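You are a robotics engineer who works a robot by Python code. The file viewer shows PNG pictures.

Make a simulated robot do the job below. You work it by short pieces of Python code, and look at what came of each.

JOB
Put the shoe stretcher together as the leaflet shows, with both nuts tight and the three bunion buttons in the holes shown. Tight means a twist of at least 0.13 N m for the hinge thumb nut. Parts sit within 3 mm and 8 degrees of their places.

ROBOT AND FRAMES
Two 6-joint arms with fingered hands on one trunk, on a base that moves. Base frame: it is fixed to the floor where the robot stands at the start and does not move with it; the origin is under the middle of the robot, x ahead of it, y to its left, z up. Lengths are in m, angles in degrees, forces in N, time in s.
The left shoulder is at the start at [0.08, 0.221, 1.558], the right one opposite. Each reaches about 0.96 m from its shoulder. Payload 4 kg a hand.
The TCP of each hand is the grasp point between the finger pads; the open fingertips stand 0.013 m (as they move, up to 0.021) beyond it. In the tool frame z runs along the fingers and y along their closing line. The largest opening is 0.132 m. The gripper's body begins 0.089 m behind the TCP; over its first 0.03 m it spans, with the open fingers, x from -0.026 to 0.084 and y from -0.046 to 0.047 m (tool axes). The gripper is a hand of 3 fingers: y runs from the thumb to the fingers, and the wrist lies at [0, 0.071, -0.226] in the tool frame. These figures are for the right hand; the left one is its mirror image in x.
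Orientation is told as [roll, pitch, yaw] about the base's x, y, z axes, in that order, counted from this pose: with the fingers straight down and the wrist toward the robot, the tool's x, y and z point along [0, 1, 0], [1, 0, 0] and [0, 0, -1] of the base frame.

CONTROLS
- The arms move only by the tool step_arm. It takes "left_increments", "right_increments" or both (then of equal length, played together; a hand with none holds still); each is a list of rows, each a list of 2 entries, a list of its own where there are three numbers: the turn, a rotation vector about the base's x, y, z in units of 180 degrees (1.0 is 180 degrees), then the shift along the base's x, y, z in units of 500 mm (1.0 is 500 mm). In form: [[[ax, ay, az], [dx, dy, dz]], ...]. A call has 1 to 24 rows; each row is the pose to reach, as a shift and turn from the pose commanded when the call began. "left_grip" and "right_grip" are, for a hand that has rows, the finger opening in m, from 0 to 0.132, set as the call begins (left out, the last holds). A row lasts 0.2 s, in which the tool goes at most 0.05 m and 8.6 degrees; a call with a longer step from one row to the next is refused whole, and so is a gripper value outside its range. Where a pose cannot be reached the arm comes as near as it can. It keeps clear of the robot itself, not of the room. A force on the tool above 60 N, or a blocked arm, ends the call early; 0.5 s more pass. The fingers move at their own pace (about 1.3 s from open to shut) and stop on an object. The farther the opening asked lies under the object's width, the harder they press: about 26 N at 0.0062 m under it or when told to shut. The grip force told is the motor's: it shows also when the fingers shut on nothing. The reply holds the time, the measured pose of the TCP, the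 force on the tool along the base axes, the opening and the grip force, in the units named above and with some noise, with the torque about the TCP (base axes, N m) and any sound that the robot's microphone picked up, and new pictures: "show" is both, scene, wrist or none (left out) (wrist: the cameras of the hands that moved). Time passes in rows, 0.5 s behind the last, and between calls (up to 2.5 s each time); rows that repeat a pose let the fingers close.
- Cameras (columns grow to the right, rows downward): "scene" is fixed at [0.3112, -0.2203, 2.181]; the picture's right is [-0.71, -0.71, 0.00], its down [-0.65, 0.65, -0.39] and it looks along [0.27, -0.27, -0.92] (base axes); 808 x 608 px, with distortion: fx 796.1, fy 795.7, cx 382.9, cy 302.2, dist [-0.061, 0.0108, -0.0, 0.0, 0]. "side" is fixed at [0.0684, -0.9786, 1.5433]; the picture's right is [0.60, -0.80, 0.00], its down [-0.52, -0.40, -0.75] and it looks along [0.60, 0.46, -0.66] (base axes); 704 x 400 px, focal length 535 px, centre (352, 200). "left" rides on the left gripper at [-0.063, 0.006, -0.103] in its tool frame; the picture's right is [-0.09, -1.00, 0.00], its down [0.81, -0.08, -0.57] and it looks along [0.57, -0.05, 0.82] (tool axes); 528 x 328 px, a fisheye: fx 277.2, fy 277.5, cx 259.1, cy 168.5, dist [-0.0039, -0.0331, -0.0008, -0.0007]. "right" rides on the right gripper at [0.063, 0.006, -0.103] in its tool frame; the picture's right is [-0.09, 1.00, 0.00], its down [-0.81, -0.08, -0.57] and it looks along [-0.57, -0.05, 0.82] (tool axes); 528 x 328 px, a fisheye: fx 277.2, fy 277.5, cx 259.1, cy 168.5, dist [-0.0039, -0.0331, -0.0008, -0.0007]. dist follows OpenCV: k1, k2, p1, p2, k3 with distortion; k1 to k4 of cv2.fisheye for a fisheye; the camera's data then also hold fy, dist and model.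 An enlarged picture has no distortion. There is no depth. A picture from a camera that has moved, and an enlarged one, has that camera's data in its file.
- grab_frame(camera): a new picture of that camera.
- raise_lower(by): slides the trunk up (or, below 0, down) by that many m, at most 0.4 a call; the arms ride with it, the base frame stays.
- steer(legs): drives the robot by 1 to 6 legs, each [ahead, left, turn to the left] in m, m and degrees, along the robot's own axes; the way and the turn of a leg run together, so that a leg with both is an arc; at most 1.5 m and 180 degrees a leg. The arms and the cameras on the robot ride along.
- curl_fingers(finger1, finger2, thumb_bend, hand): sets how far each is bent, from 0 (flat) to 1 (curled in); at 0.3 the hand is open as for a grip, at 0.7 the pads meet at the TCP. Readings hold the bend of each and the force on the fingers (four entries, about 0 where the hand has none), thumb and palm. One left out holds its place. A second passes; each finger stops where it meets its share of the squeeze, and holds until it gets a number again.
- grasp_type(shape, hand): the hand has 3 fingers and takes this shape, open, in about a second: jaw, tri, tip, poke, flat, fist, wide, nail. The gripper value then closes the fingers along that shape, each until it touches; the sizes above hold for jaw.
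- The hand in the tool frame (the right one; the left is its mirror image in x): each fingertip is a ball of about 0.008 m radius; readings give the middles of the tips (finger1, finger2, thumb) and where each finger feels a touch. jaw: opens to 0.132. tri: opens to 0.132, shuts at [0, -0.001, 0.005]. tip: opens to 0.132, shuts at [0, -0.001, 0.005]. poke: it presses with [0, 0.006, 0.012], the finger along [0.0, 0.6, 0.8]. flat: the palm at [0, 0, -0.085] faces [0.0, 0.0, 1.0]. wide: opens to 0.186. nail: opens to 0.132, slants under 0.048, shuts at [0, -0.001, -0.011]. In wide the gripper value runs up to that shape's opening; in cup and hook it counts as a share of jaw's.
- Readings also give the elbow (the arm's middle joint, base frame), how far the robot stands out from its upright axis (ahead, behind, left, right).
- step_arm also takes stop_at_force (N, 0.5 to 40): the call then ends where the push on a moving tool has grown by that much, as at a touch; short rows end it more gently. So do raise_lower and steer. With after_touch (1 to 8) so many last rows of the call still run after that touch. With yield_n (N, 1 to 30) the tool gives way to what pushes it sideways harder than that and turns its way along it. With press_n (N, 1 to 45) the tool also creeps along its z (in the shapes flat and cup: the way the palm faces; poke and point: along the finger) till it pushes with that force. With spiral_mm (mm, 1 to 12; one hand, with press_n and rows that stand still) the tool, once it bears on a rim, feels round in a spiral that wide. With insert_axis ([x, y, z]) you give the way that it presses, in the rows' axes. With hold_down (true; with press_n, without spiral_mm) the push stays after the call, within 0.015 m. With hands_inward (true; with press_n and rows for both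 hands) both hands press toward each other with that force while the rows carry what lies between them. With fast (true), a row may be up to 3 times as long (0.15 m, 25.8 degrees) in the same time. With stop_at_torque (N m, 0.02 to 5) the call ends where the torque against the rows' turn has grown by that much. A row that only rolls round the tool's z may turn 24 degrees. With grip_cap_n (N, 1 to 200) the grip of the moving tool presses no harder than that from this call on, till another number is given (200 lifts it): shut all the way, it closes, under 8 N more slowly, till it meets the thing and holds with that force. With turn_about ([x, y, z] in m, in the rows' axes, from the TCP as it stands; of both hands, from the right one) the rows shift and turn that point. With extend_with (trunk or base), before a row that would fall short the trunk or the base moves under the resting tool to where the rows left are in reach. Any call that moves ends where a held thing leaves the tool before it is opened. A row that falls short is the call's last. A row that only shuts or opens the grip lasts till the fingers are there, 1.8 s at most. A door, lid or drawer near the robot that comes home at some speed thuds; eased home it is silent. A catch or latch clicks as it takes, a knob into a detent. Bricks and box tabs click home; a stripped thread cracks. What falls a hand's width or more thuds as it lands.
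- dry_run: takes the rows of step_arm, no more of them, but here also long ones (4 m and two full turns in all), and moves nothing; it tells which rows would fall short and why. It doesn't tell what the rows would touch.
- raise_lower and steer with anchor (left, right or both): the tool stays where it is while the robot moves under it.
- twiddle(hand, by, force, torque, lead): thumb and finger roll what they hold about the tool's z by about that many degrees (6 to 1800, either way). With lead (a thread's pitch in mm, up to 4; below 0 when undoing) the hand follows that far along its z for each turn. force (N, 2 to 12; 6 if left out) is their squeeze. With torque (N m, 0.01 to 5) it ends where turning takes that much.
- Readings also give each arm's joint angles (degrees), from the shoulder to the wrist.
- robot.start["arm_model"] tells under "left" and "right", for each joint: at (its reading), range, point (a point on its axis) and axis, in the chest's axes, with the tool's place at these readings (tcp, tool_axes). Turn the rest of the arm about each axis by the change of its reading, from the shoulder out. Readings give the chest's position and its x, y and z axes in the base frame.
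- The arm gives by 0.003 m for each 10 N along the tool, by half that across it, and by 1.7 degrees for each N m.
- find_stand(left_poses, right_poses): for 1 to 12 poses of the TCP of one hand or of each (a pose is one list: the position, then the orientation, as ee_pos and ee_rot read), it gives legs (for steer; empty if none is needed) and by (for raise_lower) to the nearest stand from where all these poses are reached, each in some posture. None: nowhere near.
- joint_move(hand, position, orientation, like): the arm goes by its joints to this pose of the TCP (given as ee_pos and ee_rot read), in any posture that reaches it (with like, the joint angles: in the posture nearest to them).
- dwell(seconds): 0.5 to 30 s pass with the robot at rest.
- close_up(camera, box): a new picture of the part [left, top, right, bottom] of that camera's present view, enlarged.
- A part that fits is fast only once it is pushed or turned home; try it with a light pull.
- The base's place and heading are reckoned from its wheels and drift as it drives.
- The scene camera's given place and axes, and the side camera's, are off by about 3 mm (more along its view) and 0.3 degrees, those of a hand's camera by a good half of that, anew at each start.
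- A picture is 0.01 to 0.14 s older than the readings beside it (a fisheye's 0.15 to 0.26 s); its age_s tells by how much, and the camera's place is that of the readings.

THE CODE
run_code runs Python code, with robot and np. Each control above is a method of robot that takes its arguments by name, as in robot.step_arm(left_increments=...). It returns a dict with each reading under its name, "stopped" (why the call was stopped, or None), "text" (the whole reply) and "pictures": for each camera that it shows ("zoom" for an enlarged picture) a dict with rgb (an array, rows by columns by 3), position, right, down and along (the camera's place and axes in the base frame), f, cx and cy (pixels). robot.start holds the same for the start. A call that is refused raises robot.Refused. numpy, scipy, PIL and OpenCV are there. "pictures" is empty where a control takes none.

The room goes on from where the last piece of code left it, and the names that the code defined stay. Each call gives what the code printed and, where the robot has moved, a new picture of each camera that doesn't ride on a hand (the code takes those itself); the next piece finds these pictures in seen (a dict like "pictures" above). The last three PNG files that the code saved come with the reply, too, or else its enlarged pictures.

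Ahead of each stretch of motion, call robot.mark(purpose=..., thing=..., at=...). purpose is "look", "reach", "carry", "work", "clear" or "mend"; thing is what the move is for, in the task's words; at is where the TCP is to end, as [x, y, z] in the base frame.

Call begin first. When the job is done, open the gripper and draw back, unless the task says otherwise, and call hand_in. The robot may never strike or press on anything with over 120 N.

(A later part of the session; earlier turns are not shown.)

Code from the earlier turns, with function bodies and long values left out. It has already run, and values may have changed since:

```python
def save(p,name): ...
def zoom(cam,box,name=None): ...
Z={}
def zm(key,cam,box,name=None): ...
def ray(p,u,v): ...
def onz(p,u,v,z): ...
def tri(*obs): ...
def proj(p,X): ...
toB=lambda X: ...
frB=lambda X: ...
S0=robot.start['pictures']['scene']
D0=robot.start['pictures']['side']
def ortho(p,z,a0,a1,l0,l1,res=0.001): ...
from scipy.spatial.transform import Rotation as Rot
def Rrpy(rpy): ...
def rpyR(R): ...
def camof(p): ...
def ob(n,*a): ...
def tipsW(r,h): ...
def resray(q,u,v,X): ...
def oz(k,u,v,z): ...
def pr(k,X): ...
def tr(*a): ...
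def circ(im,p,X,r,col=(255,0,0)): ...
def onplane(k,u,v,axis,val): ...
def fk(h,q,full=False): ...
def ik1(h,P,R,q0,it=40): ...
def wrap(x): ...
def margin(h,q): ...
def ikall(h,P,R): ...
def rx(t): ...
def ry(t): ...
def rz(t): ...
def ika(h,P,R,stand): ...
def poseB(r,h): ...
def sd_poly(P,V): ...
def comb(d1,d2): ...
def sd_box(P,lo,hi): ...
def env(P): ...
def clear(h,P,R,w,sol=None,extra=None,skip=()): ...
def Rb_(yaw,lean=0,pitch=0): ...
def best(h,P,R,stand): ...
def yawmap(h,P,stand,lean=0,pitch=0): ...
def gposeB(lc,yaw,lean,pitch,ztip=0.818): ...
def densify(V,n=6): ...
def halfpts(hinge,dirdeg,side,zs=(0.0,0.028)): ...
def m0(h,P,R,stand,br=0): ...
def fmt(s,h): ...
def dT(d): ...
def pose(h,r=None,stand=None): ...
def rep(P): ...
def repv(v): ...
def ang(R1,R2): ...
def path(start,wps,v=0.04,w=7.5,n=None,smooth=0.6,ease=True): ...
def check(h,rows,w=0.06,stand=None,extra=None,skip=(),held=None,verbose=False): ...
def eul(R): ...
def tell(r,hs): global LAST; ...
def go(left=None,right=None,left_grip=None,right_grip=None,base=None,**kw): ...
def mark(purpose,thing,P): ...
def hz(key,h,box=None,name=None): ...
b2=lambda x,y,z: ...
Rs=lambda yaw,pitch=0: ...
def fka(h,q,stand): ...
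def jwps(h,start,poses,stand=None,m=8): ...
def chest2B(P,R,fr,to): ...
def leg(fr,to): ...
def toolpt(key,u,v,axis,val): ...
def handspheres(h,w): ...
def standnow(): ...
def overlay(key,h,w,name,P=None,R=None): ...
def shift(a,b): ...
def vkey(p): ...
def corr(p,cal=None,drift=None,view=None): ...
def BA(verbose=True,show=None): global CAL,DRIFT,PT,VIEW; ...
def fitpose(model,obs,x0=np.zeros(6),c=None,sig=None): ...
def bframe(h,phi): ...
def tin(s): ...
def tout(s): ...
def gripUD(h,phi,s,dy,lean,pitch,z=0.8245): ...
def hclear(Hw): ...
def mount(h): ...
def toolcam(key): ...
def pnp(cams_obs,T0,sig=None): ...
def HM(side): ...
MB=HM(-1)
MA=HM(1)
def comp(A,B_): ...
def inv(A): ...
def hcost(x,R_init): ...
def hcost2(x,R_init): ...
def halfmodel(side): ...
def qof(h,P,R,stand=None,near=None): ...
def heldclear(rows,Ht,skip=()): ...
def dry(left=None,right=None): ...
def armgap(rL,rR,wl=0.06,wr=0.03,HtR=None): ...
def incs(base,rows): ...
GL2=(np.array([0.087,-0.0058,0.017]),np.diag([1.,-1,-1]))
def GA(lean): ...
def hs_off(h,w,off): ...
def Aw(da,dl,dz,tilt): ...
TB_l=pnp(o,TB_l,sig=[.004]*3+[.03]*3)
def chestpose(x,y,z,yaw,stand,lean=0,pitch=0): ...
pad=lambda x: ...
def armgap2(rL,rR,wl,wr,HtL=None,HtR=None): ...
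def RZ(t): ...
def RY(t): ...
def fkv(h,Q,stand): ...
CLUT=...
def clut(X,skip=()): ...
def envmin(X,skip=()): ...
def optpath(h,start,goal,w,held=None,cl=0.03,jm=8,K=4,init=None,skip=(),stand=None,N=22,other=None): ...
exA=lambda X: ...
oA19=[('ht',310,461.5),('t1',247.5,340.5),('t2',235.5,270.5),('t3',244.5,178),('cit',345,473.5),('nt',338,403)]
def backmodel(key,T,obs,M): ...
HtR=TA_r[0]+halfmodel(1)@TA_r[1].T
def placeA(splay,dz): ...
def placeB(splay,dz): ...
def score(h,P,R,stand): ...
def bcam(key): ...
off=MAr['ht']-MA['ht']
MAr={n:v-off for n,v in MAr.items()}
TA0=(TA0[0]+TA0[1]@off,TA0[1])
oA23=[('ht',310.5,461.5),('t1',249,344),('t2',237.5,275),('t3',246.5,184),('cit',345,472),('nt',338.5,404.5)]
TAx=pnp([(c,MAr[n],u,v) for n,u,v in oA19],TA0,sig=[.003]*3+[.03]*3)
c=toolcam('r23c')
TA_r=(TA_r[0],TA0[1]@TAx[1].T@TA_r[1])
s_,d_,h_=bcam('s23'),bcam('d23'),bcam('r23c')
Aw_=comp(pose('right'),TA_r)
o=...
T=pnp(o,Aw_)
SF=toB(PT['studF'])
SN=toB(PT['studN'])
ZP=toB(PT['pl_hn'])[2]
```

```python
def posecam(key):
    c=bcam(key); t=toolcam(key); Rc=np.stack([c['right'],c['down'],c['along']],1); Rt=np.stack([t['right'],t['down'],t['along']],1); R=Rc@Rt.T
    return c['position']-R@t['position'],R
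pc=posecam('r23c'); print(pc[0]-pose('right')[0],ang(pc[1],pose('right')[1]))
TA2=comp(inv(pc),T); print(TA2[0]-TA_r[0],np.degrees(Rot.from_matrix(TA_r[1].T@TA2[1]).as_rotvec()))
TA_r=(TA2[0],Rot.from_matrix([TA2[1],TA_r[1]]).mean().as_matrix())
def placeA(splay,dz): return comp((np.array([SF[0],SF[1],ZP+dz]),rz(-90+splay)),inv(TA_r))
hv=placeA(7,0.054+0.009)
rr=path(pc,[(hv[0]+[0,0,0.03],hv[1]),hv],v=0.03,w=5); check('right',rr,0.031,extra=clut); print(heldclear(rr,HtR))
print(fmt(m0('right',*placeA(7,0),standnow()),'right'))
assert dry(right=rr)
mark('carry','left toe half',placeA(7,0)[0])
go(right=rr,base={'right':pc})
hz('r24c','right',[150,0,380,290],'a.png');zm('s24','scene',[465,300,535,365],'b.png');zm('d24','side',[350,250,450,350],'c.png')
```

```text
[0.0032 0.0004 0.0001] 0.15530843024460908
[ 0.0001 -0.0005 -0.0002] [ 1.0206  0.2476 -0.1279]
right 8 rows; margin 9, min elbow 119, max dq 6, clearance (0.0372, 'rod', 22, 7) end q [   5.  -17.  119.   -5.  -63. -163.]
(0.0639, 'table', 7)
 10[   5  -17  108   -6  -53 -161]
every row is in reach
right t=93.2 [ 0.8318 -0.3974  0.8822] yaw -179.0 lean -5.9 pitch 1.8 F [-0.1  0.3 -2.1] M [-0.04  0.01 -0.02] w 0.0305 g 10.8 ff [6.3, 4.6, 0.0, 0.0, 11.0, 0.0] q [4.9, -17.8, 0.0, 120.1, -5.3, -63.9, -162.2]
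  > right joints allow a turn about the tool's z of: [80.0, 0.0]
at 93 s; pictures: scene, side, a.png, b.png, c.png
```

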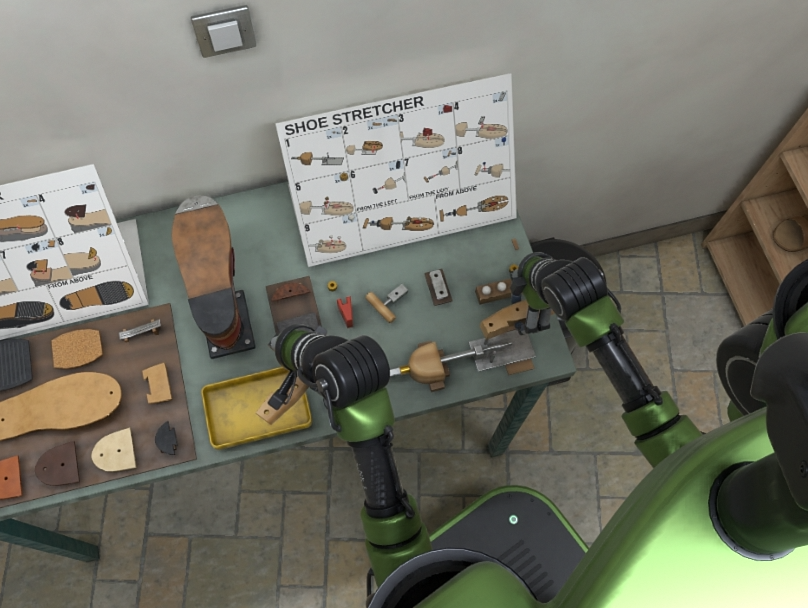

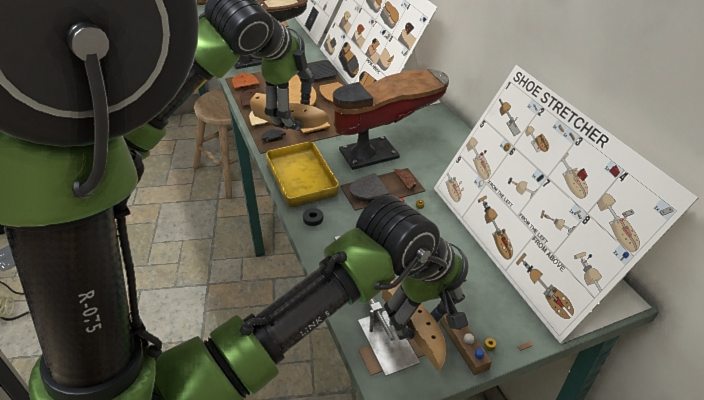

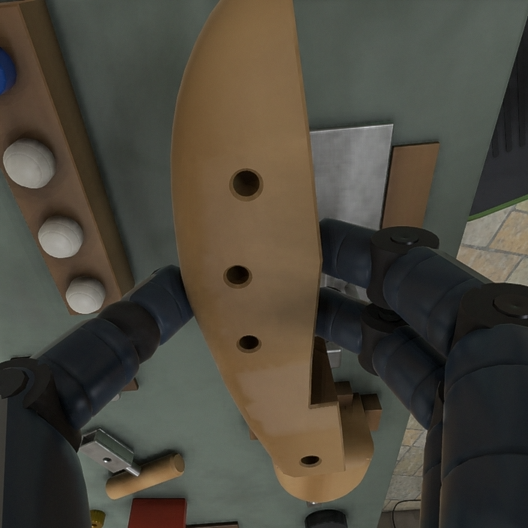

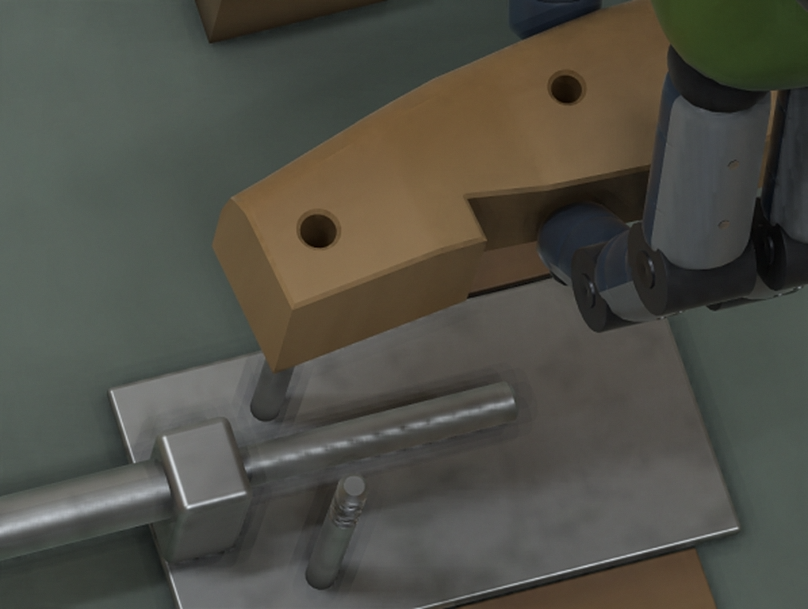

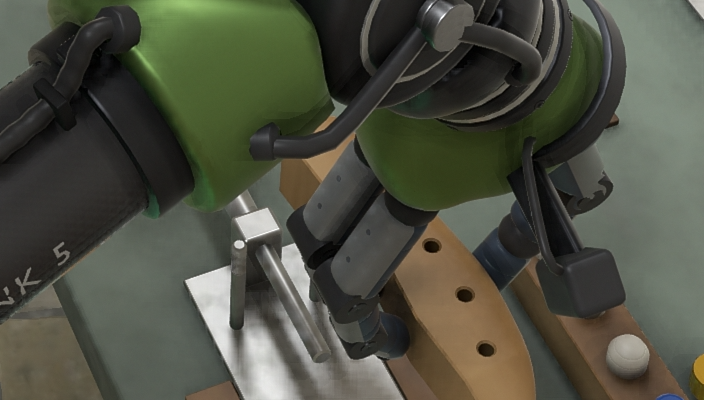

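```python
s_,d_=bcam('s24'),bcam('d24'); T0=comp(pose('right'),TA_r)
o=[(s_,MAr['ht'],318.5,229.5),(s_,MAr['t1'],566.5,87.5),(s_,MA['cib'],276,371),(s_,MA['nb'],468,299),(d_,MAr['t1'],432,245.5),(d_,MAr['t2'],464.5,294.5),(d_,MAr['t3'],485.5,348.5),(d_,MA['cib'],280,191)]
def rep_part(T):
    top=T[0]+T[1]@[0,0,0.0357]; z=T[1][:,2]; print('bottom',T[0],'top',top,'tilt a,l',np.degrees(z[:2]).round(2),'dir %.1f'%np.degrees(np.arctan2(T[1][1,0],T[1][0,0])))
rep_part(T0); T=pnp(o,T0); rep_part(T); print([ (resray(p,u,v,T[0]+T[1]@X)*1000).round(1) for p,X,u,v in o])
print(SF,pr('s24',[SN,[SF[0],SF[1],ZP]]),pr('d24',[SN]))
print('t1',tr('s24',566.5,87.5,'d24',432,245.5),'cib',tr('s24',276,371,'d24',280,191))
```

```text
bottom [ 0.8157 -0.3353  0.8666] top [ 0.8158 -0.3352  0.9023] tilt a,l [0.28 0.03] dir -83.1
pnp rms 0.37 mm, sd [0.1 0.1 0.2] [0.2 0.3 0.1]
bottom [ 0.8169 -0.336   0.866 ] top [ 0.8169 -0.3362  0.9017] tilt a,l [ 0.06 -0.3 ] dir -83.0
[array([-0.6, -0.8]), array([-0.2, -0.1]), array([0.4, 0.3]), array([0.4, 0.5]), array([-0.3,  0. ]), array([-0.2, -0.1]), array([0. , 0.3]), array([ 0.5, -0.2])]
[ 0.8169 -0.3369  0.856 ] [[353.3871 486.0421]
 [264.3369 409.6033]] [[239.3013 244.3595]]
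t1 (array([ 0.8347, -0.3907,  0.894 ]), [0.05, 0.05]) cib (array([ 0.8029, -0.327 ,  0.8673]), [0.17, 0.17])
at 93 s; pictures: none, as the robot has not moved
```

```python
print([oz('s24',318.5,229.5,z) for z in (0.901,0.902,0.903)])
P,R=pose('right')
rr=path((P,R),[(P+[0.0002,-0.001,-0.003],R),(P+[0.0002,-0.001,-0.0655],R)],v=0.005,ease=False,smooth=0.2)
r=go(right=rr,stop_at_force=4)
hz('r25c','right',[150,0,380,290],'a.png');zm('s25','scene',[465,300,535,365],'b.png');zm('d25','side',[350,270,460,385],'c.png')
```

```text
[array([ 0.8168, -0.3355,  0.901 ]), array([ 0.8164, -0.3352,  0.902 ]), array([ 0.8161, -0.335 ,  0.903 ])]
right t=95.5 [ 0.8339 -0.398   0.8482] yaw -179.0 lean -6.0 pitch 1.8 F [-1.7  0.4  1.1] M [0.02 0.01 0.07] w 0.0312 g 11.0 ff [6.0, 6.0, 0.1, 0.1, 11.1, 0.1] q [5.3, -17.9, 0.0, 114.6, -5.2, -58.2, -162.1]
STOPPED: stopped in row 9 (right hand): the force on the tool changed by as much as was asked; the commanded pose now lies on the row's line, as far along as the tool got
  > right joints allow a turn about the tool's z of: [90.0, 0.0]
  > stopped in row 9 (right hand): the force on the tool changed by as much as was asked; the commanded pose now lies on the row's line, as far along as the tool got
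at 96 s; pictures: scene, side, a.png, b.png, c.png
```

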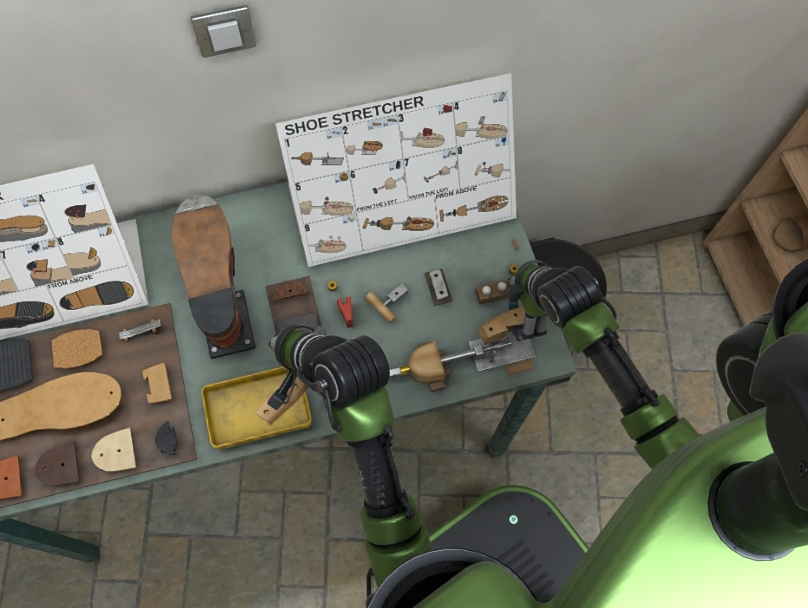

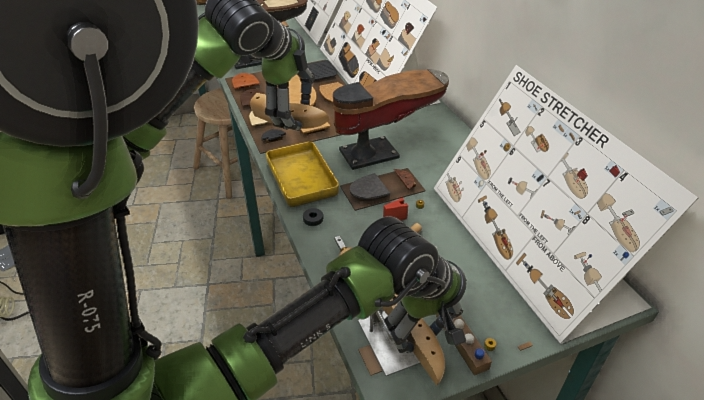

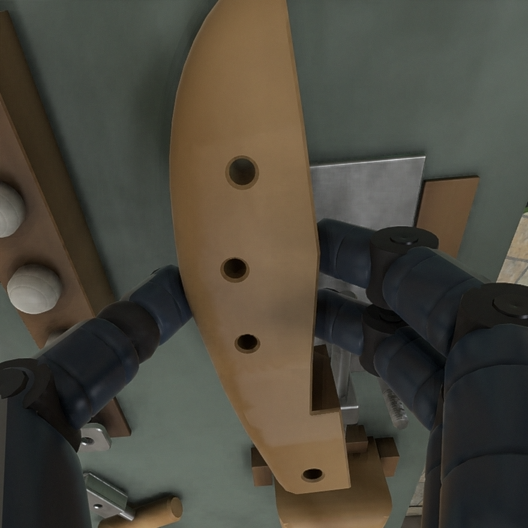

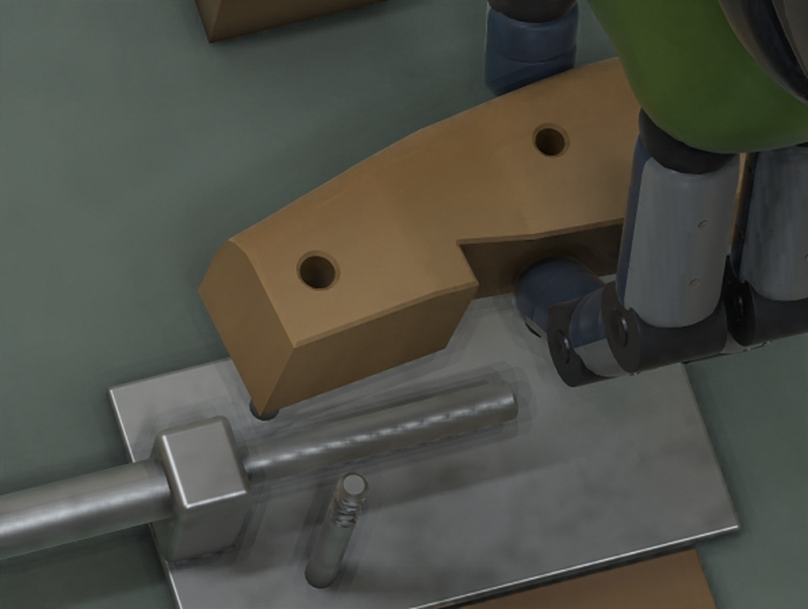

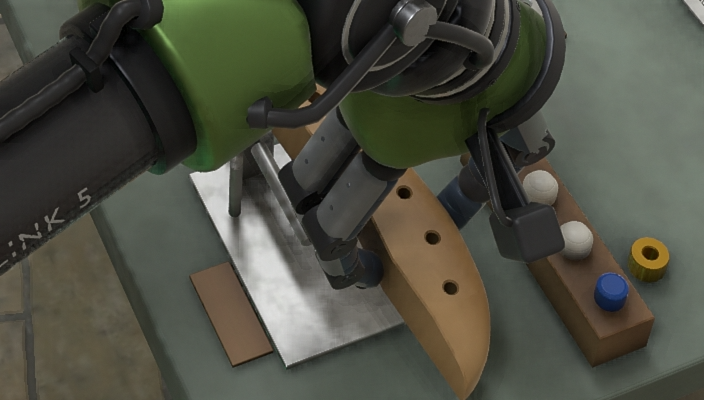

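```python
oA25=[('ht',313,474.5),('t1',247,343.5),('t2',235,269.5),('t3',242.5,173),('cit',351,488),('nt',340,410)]
c=toolcam('r25c'); TA25=pnp([(c,MAr[n],u,v) for n,u,v in oA25],TA_r,sig=[.01]*3+[.2]*3)
c=toolcam('r23c'); TA23=pnp([(c,MAr[n],u,v) for n,u,v in oA23],TA_r,sig=[.01]*3+[.2]*3)
print(TA25[0]-TA23[0],np.degrees(Rot.from_matrix(TA23[1].T@TA25[1]).as_rotvec()))
s_,d_=bcam('s25'),bcam('d25'); T0=comp(pose('right'),TA25); rep_part(T0)
o=[(s_,MA['ht'],318,270.5),(s_,MA['t1'],550,140),(s_,MA['cib'],262,419),(s_,MA['nb'],447,349),(d_,MA['t1'],404.5,192),(d_,MA['t2'],432.5,237),(d_,MA['t3'],450.5,288)]
T=pnp(o,T0); rep_part(T); print([ (resray(p,u,v,T[0]+T[1]@X)*1000).round(1) for p,X,u,v in o])
print('studN top',oz('s25',354,484,SN[2]),oz('s24',353,486,SN[2]),'chamfer dia',np.linalg.norm(oz('s25',297,270,0.874)-oz('s25',340,270,0.874)),'hole',np.linalg.norm(oz('s25',300,272,0.874)-oz('s25',335,272,0.874)),'stud',np.linalg.norm(oz('s25',306,572,0.803)-oz('s25',336,576,0.803)))
```

```text
pnp rms 0.12 mm, sd [0.5 0.5 0.2] [0.8 0.4 0.1]
pnp rms 0.05 mm, sd [0.6 0.4 0.3] [0.7 0.4 0.1]
[-0.0018  0.0003 -0.0063] [0.5749 5.5465 0.552 ]
bottom [ 0.8171 -0.3347  0.839 ] top [ 0.8175 -0.3381  0.8745] tilt a,l [ 0.73 -5.47] dir -82.5
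pnp rms 0.21 mm, sd [0.2 0.1 0.3] [0.3 0.3 0.1]
bottom [ 0.8175 -0.3367  0.8378] top [ 0.8182 -0.3394  0.8734] tilt a,l [ 1.2  -4.35] dir -82.2
[array([ 0.1, -0.1]), array([-0.3, -0.4]), array([0. , 0.1]), array([0.4, 0.3]), array([ 0.2, -0.3]), array([-0.1,  0.1]), array([-0.2,  0. ])]
studN top [ 0.7814 -0.337   0.8556] [ 0.7811 -0.3367  0.8556] chamfer dia 0.00809636206409482 hole 0.006589329317193018 stud 0.005870217738621452
at 96 s; pictures: none, as the robot has not moved
```

```python
def about(T,c,Q,d=0): c=np.array(c); return c+Q@(T[0]-c)+d,Q@T[1]
p0=pose('right'); c=np.array([0.8175,-0.337,0.847])
T1=about(p0,c,ry(-0.8)@rx(-4.6),np.array([-0.0004,0,0]))
mark('work','left toe half',placeA(7,0)[0])
r=go(right=path(p0,[T1],n=3,ease=False)+[T1],grip_cap_n=16,right_grip=0.0)
hz('r26c','right',[150,0,380,290],'a.png');zm('s26','scene',[465,300,535,365],'b.png');zm('d26','side',[350,270,460,385],'c.png')
```

```text
right t=96.5 [ 0.8318 -0.3977  0.853 ] yaw -179.1 lean -1.1 pitch 0.7 F [ 0.4  0.6 -0.6] M [ 0.03  0.02 -0.04] w 0.0312 g 16.1 ff [8.3, 7.8, 0.0, 0.0, 16.3, 0.0] q [1.0, -17.8, 0.0, 115.3, -12.6, -60.0, -158.1]
  > right joints allow a turn about the tool's z of: [90.0, -10.0]
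at 96 s; pictures: scene, side, a.png, b.png, c.png
```

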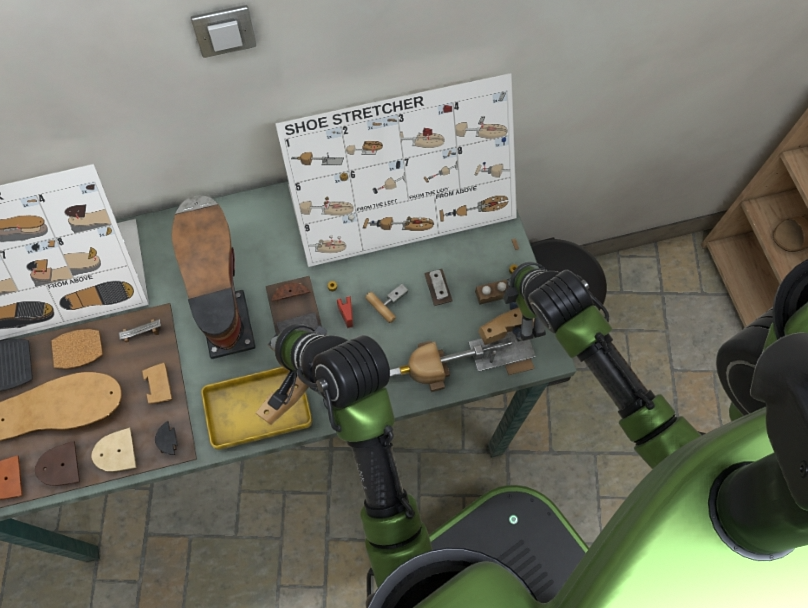

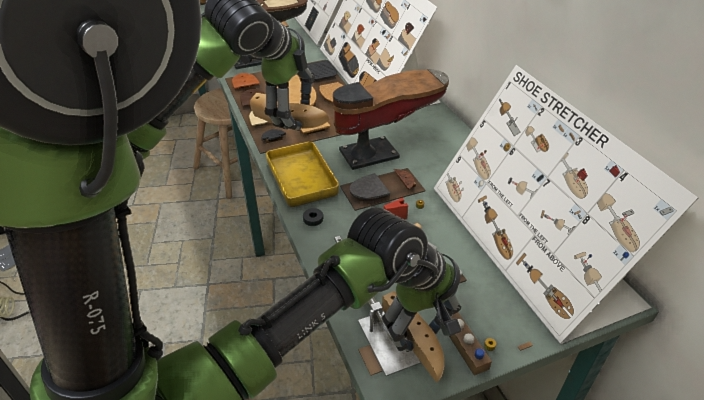

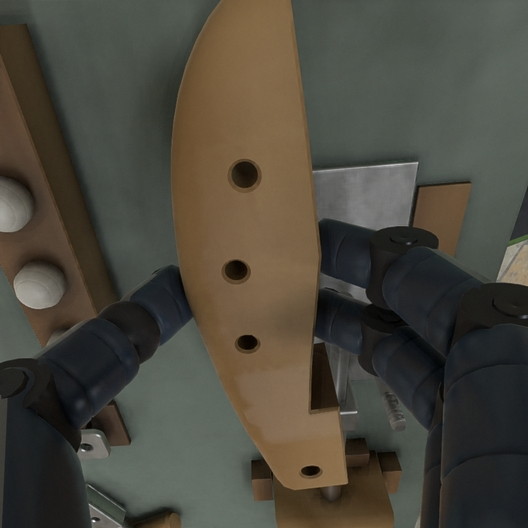

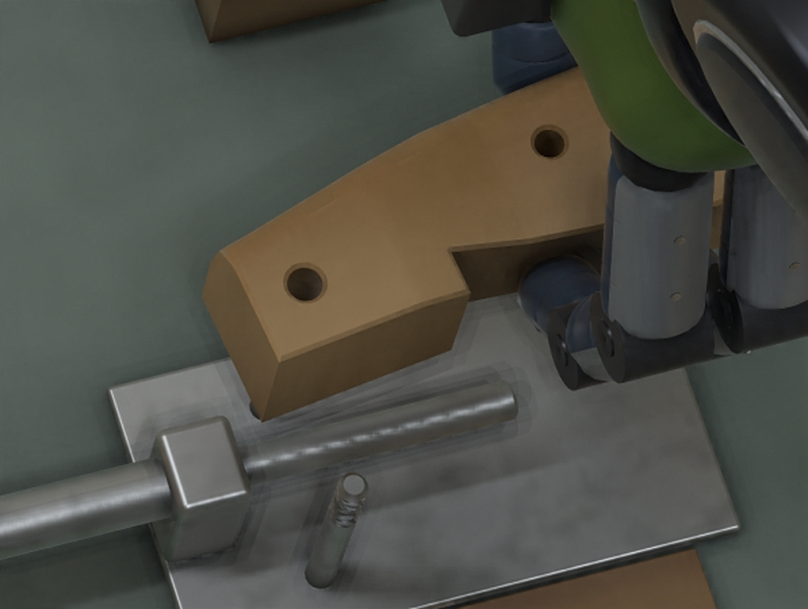

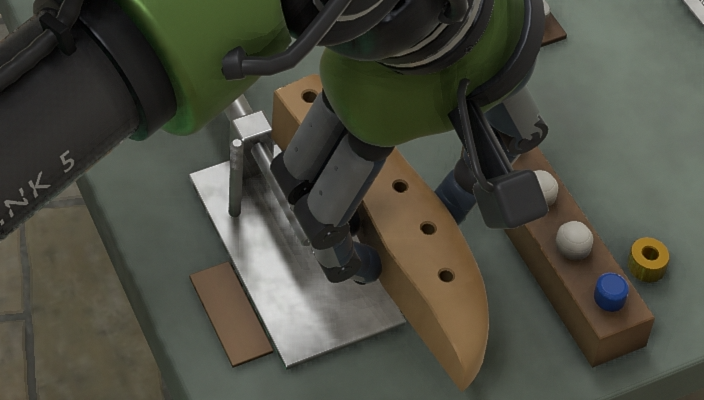

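```python
s_,d_=bcam('s26'),bcam('d26')
o=[(s_,MA['ht'],305.5,284),(s_,MA['t1'],549.5,141),(s_,MA['cib'],263,421),(s_,MA['nb'],452,350),(d_,MA['ht'],311,96),(d_,MA['t1'],400.5,186),(d_,MA['t2'],428.5,228),(d_,MA['t3'],446,275.5)]
T=pnp(o,T); rep_part(T); print([ (resray(p,u,v,T[0]+T[1]@X)*1000).round(1) for p,X,u,v in o])
print(tr('s26',305.5,284,'d26',311,96),tr('s26',549.5,141,'d26',400.5,186), 'studN',tr('s26',354,484,'d26',236.5,143.5))
```

```text
pnp rms 0.22 mm, sd [0.1 0.1 0.2] [0.2 0.3 0.1]
bottom [ 0.8176 -0.3376  0.8359] top [ 0.8173 -0.3369  0.8716] tilt a,l [-0.56  1.15] dir -83.2
[array([-0.4, -0.1]), array([-0.2, -0.3]), array([0.3, 0.1]), array([0.1, 0.3]), array([0.4, 0.1]), array([-0.1, -0.2]), array([-0.2,  0.2]), array([0., 0.])]
(array([ 0.8172, -0.3367,  0.8718]), [0.32, 0.32]) (array([ 0.8349, -0.392 ,  0.8656]), [0.06, 0.06]) studN (array([ 0.7811, -0.337 ,  0.8556]), [0.27, 0.27])
at 96 s; pictures: none, as the robot has not moved
```

```python
P,R=pose('right')
rr=path((P,R),[(P+[-0.0002,0.0002,-0.035],R)],v=0.004,ease=False)
r=go(right=rr,stop_at_force=3)
hz('r27c','right',[150,0,380,290],'a.png');zm('s27','scene',[465,300,535,365],'b.png');zm('d27','side',[350,270,460,385],'c.png')
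```

```text
right t=98.8 [ 0.8327 -0.3975  0.8178] yaw -179.1 lean -1.2 pitch 0.8 F [-0.8 -0.5 -0.4] M [0.   0.   0.01] w 0.0312 g 16.1 ff [8.2, 8.2, 0.0, 0.1, 16.3, 0.0] q [1.0, -17.5, 0.0, 109.2, -13.4, -54.5, -156.6]
  > right joints allow a turn about the tool's z of: [100.0, -10.0]
at 99 s; pictures: scene, side, a.png, b.png, c.png
```

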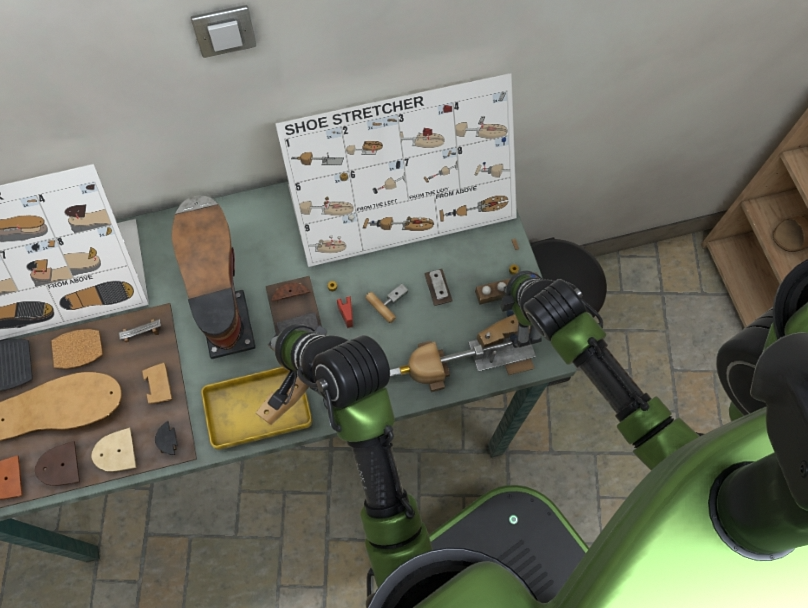

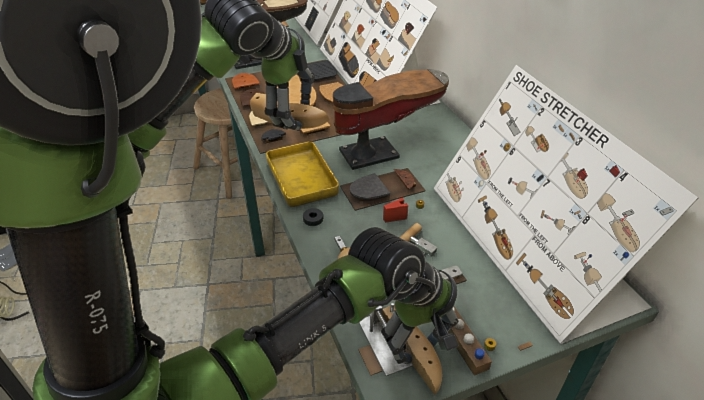

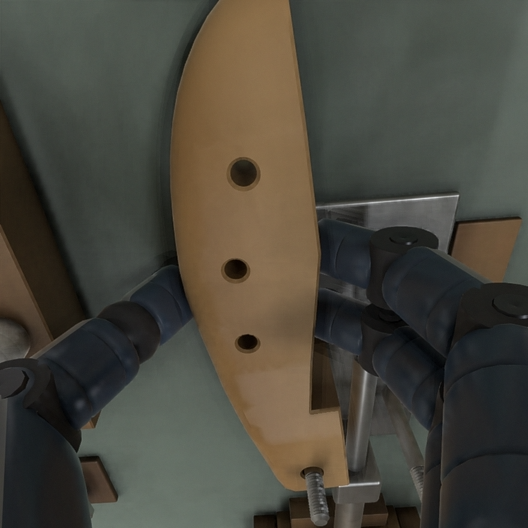

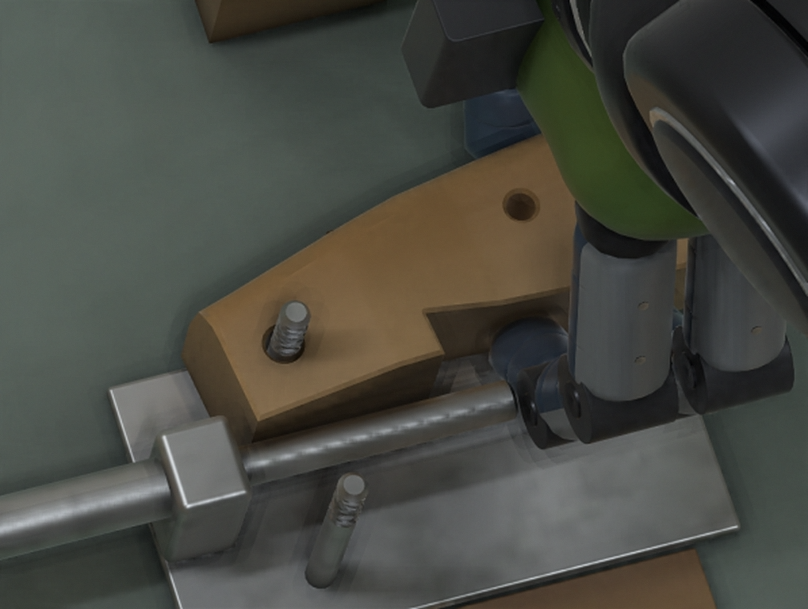

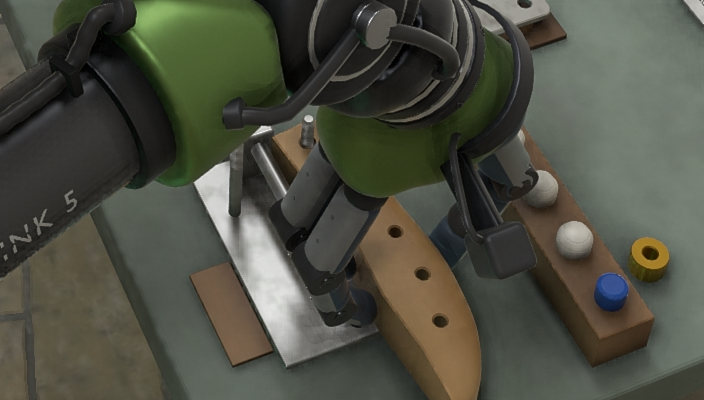

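```python
print('t1',tr('s27',521,204.5,'d27',395.5,231.5),'studF',tr('s27',296,312,'d27',309,118))
def armsph(h,P,R,w,stand=None):
    s=m0(h,P,R,stand or standnow()); S=handspheres(h,w); t=np.linspace(0,1,10)[:,None]; q,el,Wb,sh=s
    return np.vstack([np.c_[P+S[:,:3]@R.T,S[:,3]],np.c_[el+(Wb-el)*t,np.interp(t[:,0],[0,0.4,0.5,0.8,1],[0.06,0.045,0.033,0.033,0.048])],np.c_[sh+(el-sh)*t,np.interp(t[:,0],[0,0.25,0.4,0.8,1],[0.07,0.06,0.04,0.04,0.06])]])
CAMB={'scene':toB(corr(S0)['position']),'side':toB(corr(D0)['position'])}
def vis(X,sph):
    out={}
    for k,o in CAMB.items():
        d=np.array(X)-o; L=np.linalg.norm(d); d/=L; t=np.clip((sph[:,:3]-o)@d,0,L-0.004); out[k]=round(float((np.linalg.norm(sph[:,:3]-o-t[:,None]*d,axis=1)-sph[:,3]).min()),3)
    return out
for P_,y in (((0.70,-0.62,0.90),170),((0.74,-0.60,0.90),160),((0.78,-0.58,0.89),160),((0.74,-0.64,0.88),150),((0.80,-0.62,0.88),150),((0.85,-0.58,0.89),150)):
    s=m0('right',P_,Rb_(y),standnow()); print(P_,y,fmt(s,'right'),score('right',P_,Rb_(y),standnow()),[vis(X,armsph('right',np.array(P_),Rb_(y),0.04)) for X in ((0.781,-0.337,0.9),(0.77,-0.42,0.89))])
c=toolcam('l23d'); save(Z['l23d'],'a.png')
```

```text
t1 (array([ 0.8356, -0.3918,  0.831 ]), [0.04, 0.04]) studF (array([ 0.8172, -0.3368,  0.8561]), [0.1, 0.1])
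(0.7, -0.62, 0.9) 170  14[ 64 -34 133  23 -66 144] -14.666714909739603 [{'scene': 0.225, 'side': 0.048}, {'scene': 0.178, 'side': 0.015}]
(0.74, -0.6, 0.9) 160   0[ 47 -31 131   5 -61 173] -29.958704409328217 [{'scene': 0.23, 'side': 0.009}, {'scene': 0.157, 'side': -0.031}]
(0.78, -0.58, 0.89) 160  -4[  37  -26  127   -2  -61 -176] -20.01826154100031 [{'scene': 0.21, 'side': -0.0}, {'scene': 0.129, 'side': -0.035}]
(0.74, -0.64, 0.88) 150  -4[ 54 -28 126   2 -59 176] -17.3800722186704 [{'scene': 0.23, 'side': 0.043}, {'scene': 0.182, 'side': -0.002}]
(0.8, -0.62, 0.88) 150   1[  42  -21  122   -6  -61 -170] -4.1134730819504215 [{'scene': 0.232, 'side': 0.029}, {'scene': 0.157, 'side': -0.018}]
(0.85, -0.58, 0.89) 150  13[  31  -15  119  -14  -66 -159] 13.041290793348566 [{'scene': 0.202, 'side': 0.004}, {'scene': 0.128, 'side': -0.014}]
at 99 s; pictures: a.png
```

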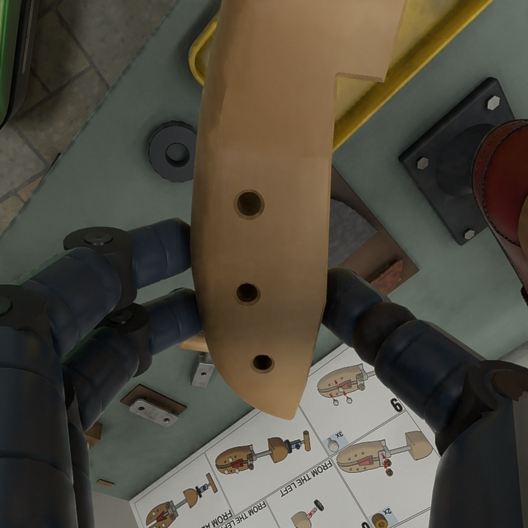

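```python
st2=standnow()
oB23=[('t1',249.5,204),('t2',247,293.5),('t3',263,363),('nt',385,81),('nit',336.5,73.5)]
c=toolcam('l23d'); o=[(c,MB[n],u,v) for n,u,v in oB23]; Tl=pnp(o,TB_l,sig=[.004]*3+[.03]*3); print(inv(Tl)[0],np.degrees(Rot.from_matrix(inv(Tl)[1]@GL2[1].T).as_rotvec()))
pcl=posecam('l23d'); s_,h_=bcam('s23B'),bcam('l23d')
o=[(s_,MB['ht'],283.5,422.5),(s_,MB['t1'],484,247),(s_,MB['cit'],210,429),(s_,MB['nt'],322,286),(s_,MB['cob'],317,511)]+[(h_,MB[n],u,v) for n,u,v in oB23]
T=pnp(o,comp(pcl,Tl)); TB2=comp(inv(pcl),T); print(inv(TB2)[0],np.degrees(Rot.from_matrix(inv(TB2)[1]@GL2[1].T).as_rotvec()),[(resray(p,u,v,T[0]+T[1]@X)*1000).round(1) for p,X,u,v in o])
TB_l=TB2
def placeB(splay,dz,toeup=0): return comp((np.array([SN[0],SN[1],ZP+dz]),rz(-90-splay)@ry(-toeup)),inv(TB_l))
hvB=placeB(7.5,0.063); sL=armsph('left',*hvB,0.033); print(fmt(m0('left',*hvB,st2),'left'),[vis(X,sL) for X in ((0.781,-0.337,0.9),(0.765,-0.39,0.893),(0.76,-0.44,0.893),(0.795,-0.327,0.865))])
out=[];p0=pose('right')
for a_ in np.arange(0.74,0.98,0.04):
  for l_ in (-0.56,-0.6,-0.64,-0.68):
    for z_ in (0.86,0.9):
      for y in (130,150,170):
        for ln,pt in ((0,0),(-25,0),(0,-25),(-25,-25)):
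            P_=np.array([a_,l_,z_]);R_=Rb_(y,ln,pt)
            if score('right',P_,R_,st2)<6: continue
            s=m0('right',P_,R_,st2)
            if s[0][5]>0: continue
            sp=armsph('right',P_,R_,0.04); v=min(vis(X,sp)['side'] for X in ((0.781,-0.337,0.9),(0.76,-0.44,0.893)))
            if v>0.01: out.append((round(np.linalg.norm(P_-p0[0])+ang(R_,p0[1])/300,3),P_,y,ln,pt,v,s[0].round()))
out.sort(key=lambda x:x[0])
for o in out[:6]: print(o)
```

```text
pnp rms 0.10 mm, sd [0.4 0.7 0.9] [1.4 0.5 0.2]
[ 0.0858 -0.0075  0.0182] [-2.4614  3.0033  0.8411]
pnp rms 0.95 mm, sd [0.2 0.1 0.4] [0.3 0.3 0.1]
[ 0.0863 -0.007   0.0174] [-1.5738  1.1657 -1.1583] [array([-0.4, -0.1]), array([-1.5,  1.5]), array([-0.1,  0.5]), array([-1.1,  1.4]), array([0.2, 0.5]), array([0.5, 1.6]), array([0.3, 0.4]), array([-0.1, -0.4]), array([-0.7,  1.6]), array([-0.5,  1.6])]
 29[ -65   16   84  -24  -69 -142] [{'scene': 0.022, 'side': -0.019}, {'scene': 0.018, 'side': -0.002}, {'scene': -0.009, 'side': 0.023}, {'scene': 0.037, 'side': -0.027}]
(np.float64(0.399), array([ 0.78, -0.6 ,  0.86]), 130, -25, 0, 0.019, array([  55.,  -17.,  116.,    8.,  -75., -159.]))
(np.float64(0.432), array([ 0.82, -0.64,  0.86]), 130, -25, 0, 0.029, array([  57.,   -8.,  108.,    8.,  -76., -161.]))
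(np.float64(0.433), array([ 0.86, -0.64,  0.86]), 130, -25, 0, 0.016, array([  53.,   -3.,  103.,    7.,  -75., -157.]))
(np.float64(0.435), array([ 0.9 , -0.6 ,  0.86]), 130, -25, -25, 0.021, array([  49.,  -14.,  108.,   10.,  -47., -143.]))
(np.float64(0.437), array([ 0.78, -0.64,  0.86]), 130, -25, 0, 0.038, array([  61.,  -13.,  113.,   10.,  -76., -165.]))
(np.float64(0.442), array([ 0.82, -0.64,  0.9 ]), 130, -25, 0, 0.017, array([  57.,   -8.,  114.,    8.,  -83., -160.]))
at 99 s; pictures: none, as the robot has not moved
```

```python
CLUT['half']=([0.80,-0.476,0.79],[0.856,-0.325,0.838])
HtL=TB_l[0]+halfmodel(-1)@TB_l[1].T
p0=pose('right'); up=(p0[0]+[0,-0.003,0.05],p0[1]); PARK=(np.array([0.82,-0.62,0.885]),Rb_(133,-25,0))
rR=[p0]+path(p0,[up]+jwps('right',up,[PARK]),v=0.035,w=6); check('right',rR,0.04,extra=lambda X:clut(X,('half','rod','studs')))
pl=pcl; hvB=placeB(7.5,0.063,1.2); hv2=(hvB[0]+[0,0.01,0.035],hvB[1])
wl=optpath('left',pl,hv2,0.033,held=HtL,cl=0.04,K=2)
rL=[pl]*2+path(pl,wl+[hvB],v=0.03,w=5,smooth=0.8); check('left',rL,0.033,extra=clut)
n=max(len(rL),len(rR)); g=armgap2(pad(rL),pad(rR),0.033,0.04,HtL); print(g, min(envmin(p+HtL@r_.T).min() for p,r_ in rL))
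assert g.min()>0.05 and dry(rL,rR)
mark('carry','right toe half',placeB(7.5,0)[0])
go(left=rL,right=rR,right_grip=0.039,base={'left':pl})
hz('l28','left',[150,0,380,290],'a.png');zm('s28','scene',[465,315,535,380],'b.png');zm('d28','side',[335,270,435,385],'c.png')
```

```text
right 13 rows; margin 12, min elbow 108, max dq 6, clearance (0.005, 'table', 28, 0) end q [  54.  -10.  114.    9.  -79. -160.]
opt cost 3.1 minclear(mid) 0.052 column 0.171
left 19 rows; margin 20, min elbow 85, max dq 4, clearance (0.0347, 'half', 28, 18) end q [ -64.   15.   85.  -22.  -69. -143.]
[0.288 0.285 0.27  0.264 0.265 0.268 0.27  0.271 0.274 0.271 0.265 0.252 0.232 0.203 0.174 0.147 0.127 0.117 0.113] 0.008998263532738984
every row is in reach
left t=104.5 [ 0.7629 -0.4192  0.8834] yaw 171.4 lean -0.1 pitch 1.7 F [0.1 1.  0.2] M [-0.03  0.02 -0.03] w 0.0327 g 11.4 ff [4.9, 4.4, 0.1, 0.0, 9.3, 0.0] q [-64.5, 14.3, 0.0, 85.9, -22.3, -68.6, -142.5]
right t=104.5 [ 0.8182 -0.6212  0.8853] yaw 136.3 lean -25.1 pitch 0.4 F [-0.   0.4  0.7] M [-0.   -0.01 -0.02] w 0.0385 g 0.1 ff [0.0, 0.0, 0.1, 0.0, 0.0, 0.0] q [55.1, -10.4, 0.0, 114.6, 9.7, -79.2, -161.4]
  > left joints allow a turn about the tool's z of: [20.0, -90.0]
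  > right joints allow a turn about the tool's z of: [70.0, -10.0]
at 104 s; pictures: scene, side, a.png, b.png, c.png
```

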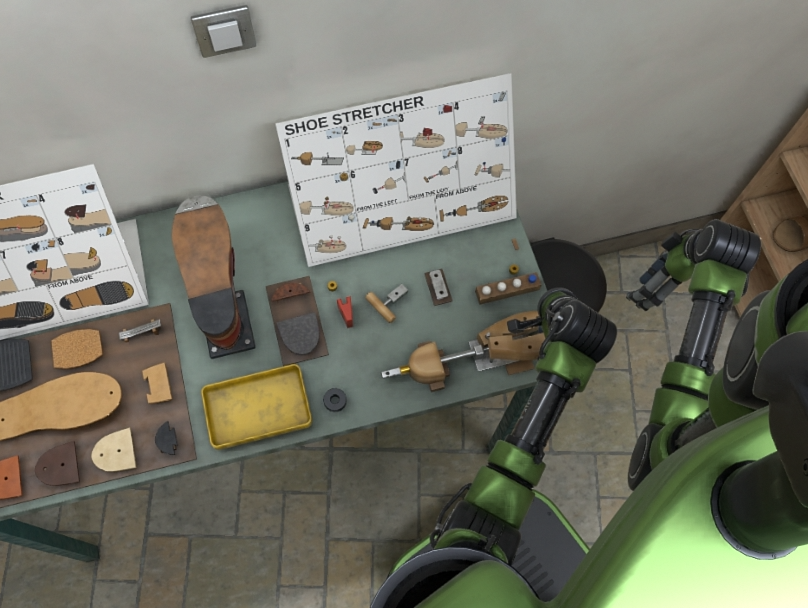

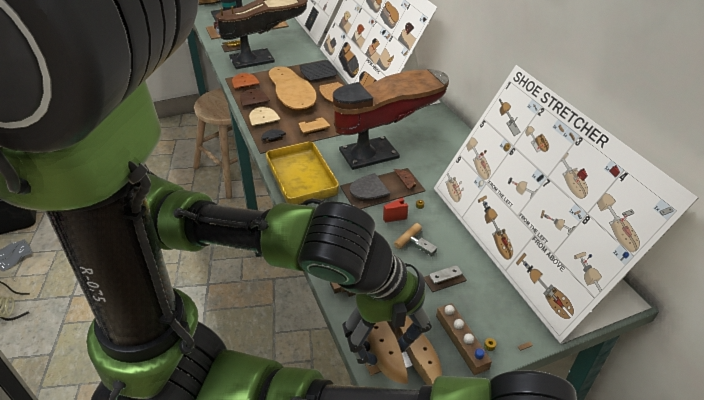

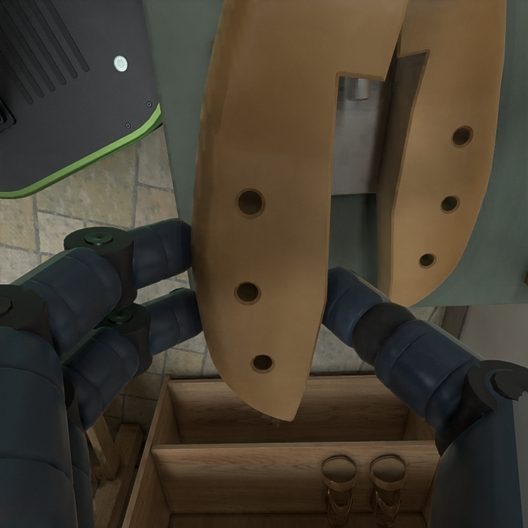

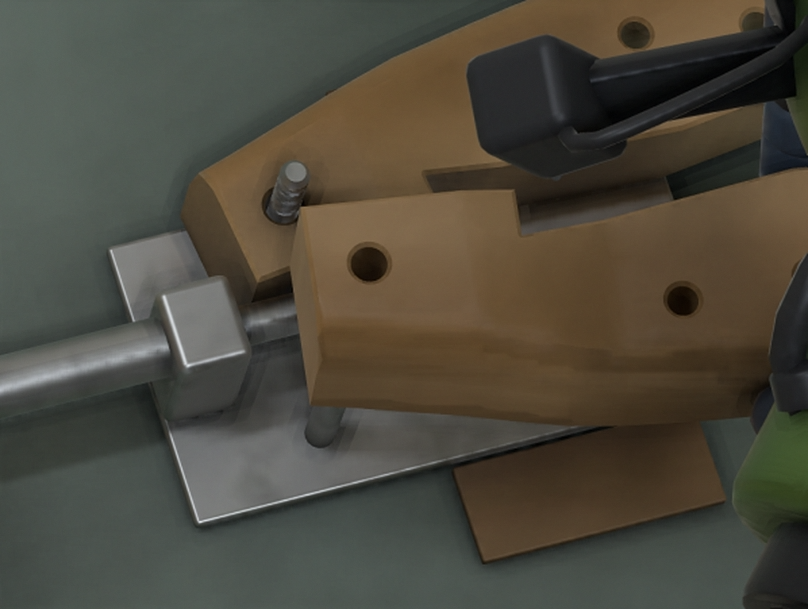

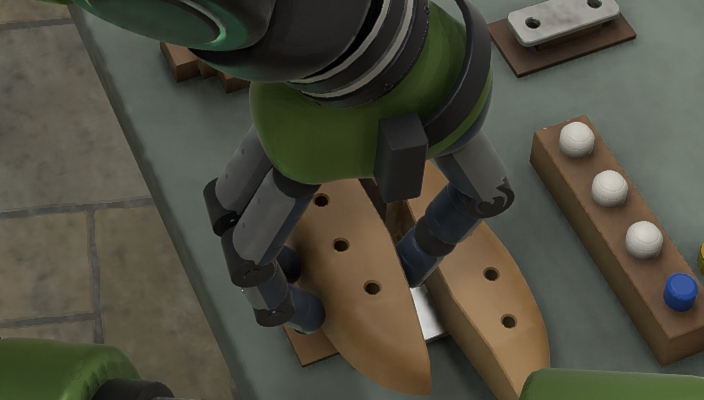

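```python
ob('A28a','s28',635.5,33,'l28',462,135.5);ob('A28b','d28',491,274,'l28',450,204);ob('A28c','d28',509,321,'l28',427,260.5)
ob('B28a','s28',683,299,'d28',321.5,200,'l28',250,201.5);ob('B28b','d28',341,245,'l28',248,292);ob('B28c','d28',372.5,288.5,'l28',262.5,362.5);ob('B28n','s28',514,190,'l28',385,80)
ob('B23a','s23B',484,247,'l23d',249.5,204);ob('B23n','s23B',322,286,'l23d',385,81)
BA(show=['A28a','A28b','A28c','B28a','B28b','B28c','B28n','B23a','B23n','studF','studN'])
SF=toB(PT['studF']);SN=toB(PT['studN'])
s_,d_,h_=bcam('s28'),bcam('d28'),bcam('l28'); T0=comp(pose('left'),TB_l); rep_part(T0)
o=[(s_,MB['ht'],369.5,262.5),(s_,MB['t1'],683,299),(s_,MB['cit'],301,207),(s_,MB['cob'],312,404),(s_,MB['nt'],514,190),(d_,MB['t1'],321.5,200),(d_,MB['t2'],341,245),(d_,MB['t3'],372.5,288.5)]+[(h_,MB[n],u,v) for n,u,v in [('t1',250,201.5),('t2',248,292),('t3',262.5,362.5),('nt',385,80),('nit',337,72)]]
T=pnp(o,T0); rep_part(T); print([ (resray(p,u,v,T[0]+T[1]@X)*1000).round(1) for p,X,u,v in o])
print('stud base',oz('s28',321,433,ZP+0.0004),'studF top',oz('s28',296,172,SF[2]),[oz('s28',369.5,262.5,z) for z in (0.901,0.903)])
```

```text
scene [-1.6638  0.2093 -2.0158] [0.2295 0.0045 0.2732]
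side [ 1.2109  1.4445 -0.3602] [ 0.0843 -0.2333 -0.0473]
right [ 0.1057  0.176  -2.057 ] [ 0.0619 -0.2087 -0.0001]
left [0.3552 0.5596 0.155 ] [ 0.177  -0.1301 -0.0009]
drift 1 [-2.3424 -6.6485  0.0304] [-0.0102  0.0157 -0.4818]
drift 2 [-3.3037 -1.5614 -0.3505] [-0.0002 -0.0105  0.0489]
view l28 [ 0.1  0.6 -0.2] [ 0.64 -0.49 -0.17]
view l23a [-0.  -0.6  0.2] [-0.13  0.15  0.17]
view r23a [-0.  -0.1  0.4] [-0.24 -0.13 -0.07]
view r0_a [ 0.2  0.3 -0.2] [-0.05 -0.14 -0.05]
view r19a [ 0.   0.1 -0. ] [-0.05  0.03 -0.02]
view r2 [-0.7  0.2  0. ] [ 0.15 -0.22 -0.03]
view r4a [ 0.  -0.1 -0.1] [0.02 0.02 0.04]
view r3a [ 0.4 -0.4 -0.1] [0.27 0.17 0.13]
A28a [ 0.7436 -0.3458  1.0532] [17.2, 1.6]
A28b [ 0.8361 -0.4157  0.8299] [0.1, 0.1]
A28c [ 0.832  -0.4394  0.8298] [0.3, 0.3]
B28a [ 0.7637 -0.3905  0.8903] [0.3, 0.1, 0.4]
B28b [ 0.7618 -0.4147  0.8919] [0.3, 0.3]
B28c [ 0.7646 -0.4386  0.8929] [0.3, 0.3]
B28n [ 0.7934 -0.3679  0.886 ] [0.2, 0.2]
B23a [0.7502 0.0091 1.0347] [0.6, 0.7]
B23n [0.7455 0.0444 1.0493] [0.4, 0.4]
studF [ 0.8168 -0.337   0.8556] [0.2, 0.1, 0.2]
studN [ 0.7809 -0.3368  0.8551] [0.1, 0.1, 0.4, 0.4]
bottom [ 0.7804 -0.3361  0.8639] top [ 0.7805 -0.3353  0.8996] tilt a,l [0.3  1.31] dir -97.3
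pnp rms 0.29 mm, sd [0.2 0.2 0.3] [0.2 0.4 0.1]
bottom [ 0.7842 -0.339   0.8567] top [ 0.7845 -0.3362  0.8923] tilt a,l [0.47 4.59] dir -100.0
[array([-0.1, -0.1]), array([-0.1, -0.3]), array([-0.3, -0.3]), array([ 0.1, -0.4]), array([-0.4, -0.3]), array([ 0.3, -0.2]), array([-0.3, -0.1]), array([-0.4, -0.3]), array([-0.3,  0.2]), array([-0.6,  0.3]), array([-0.2,  0.1]), array([-0.3,  0.4]), array([-0.3,  0. ])]
stud base [ 0.7813 -0.3373  0.8025] studF top [ 0.817  -0.3368  0.8556] [array([ 0.7817, -0.334 ,  0.901 ]), array([ 0.7811, -0.3335,  0.903 ])]
at 104 s; pictures: none, as the robot has not moved
```

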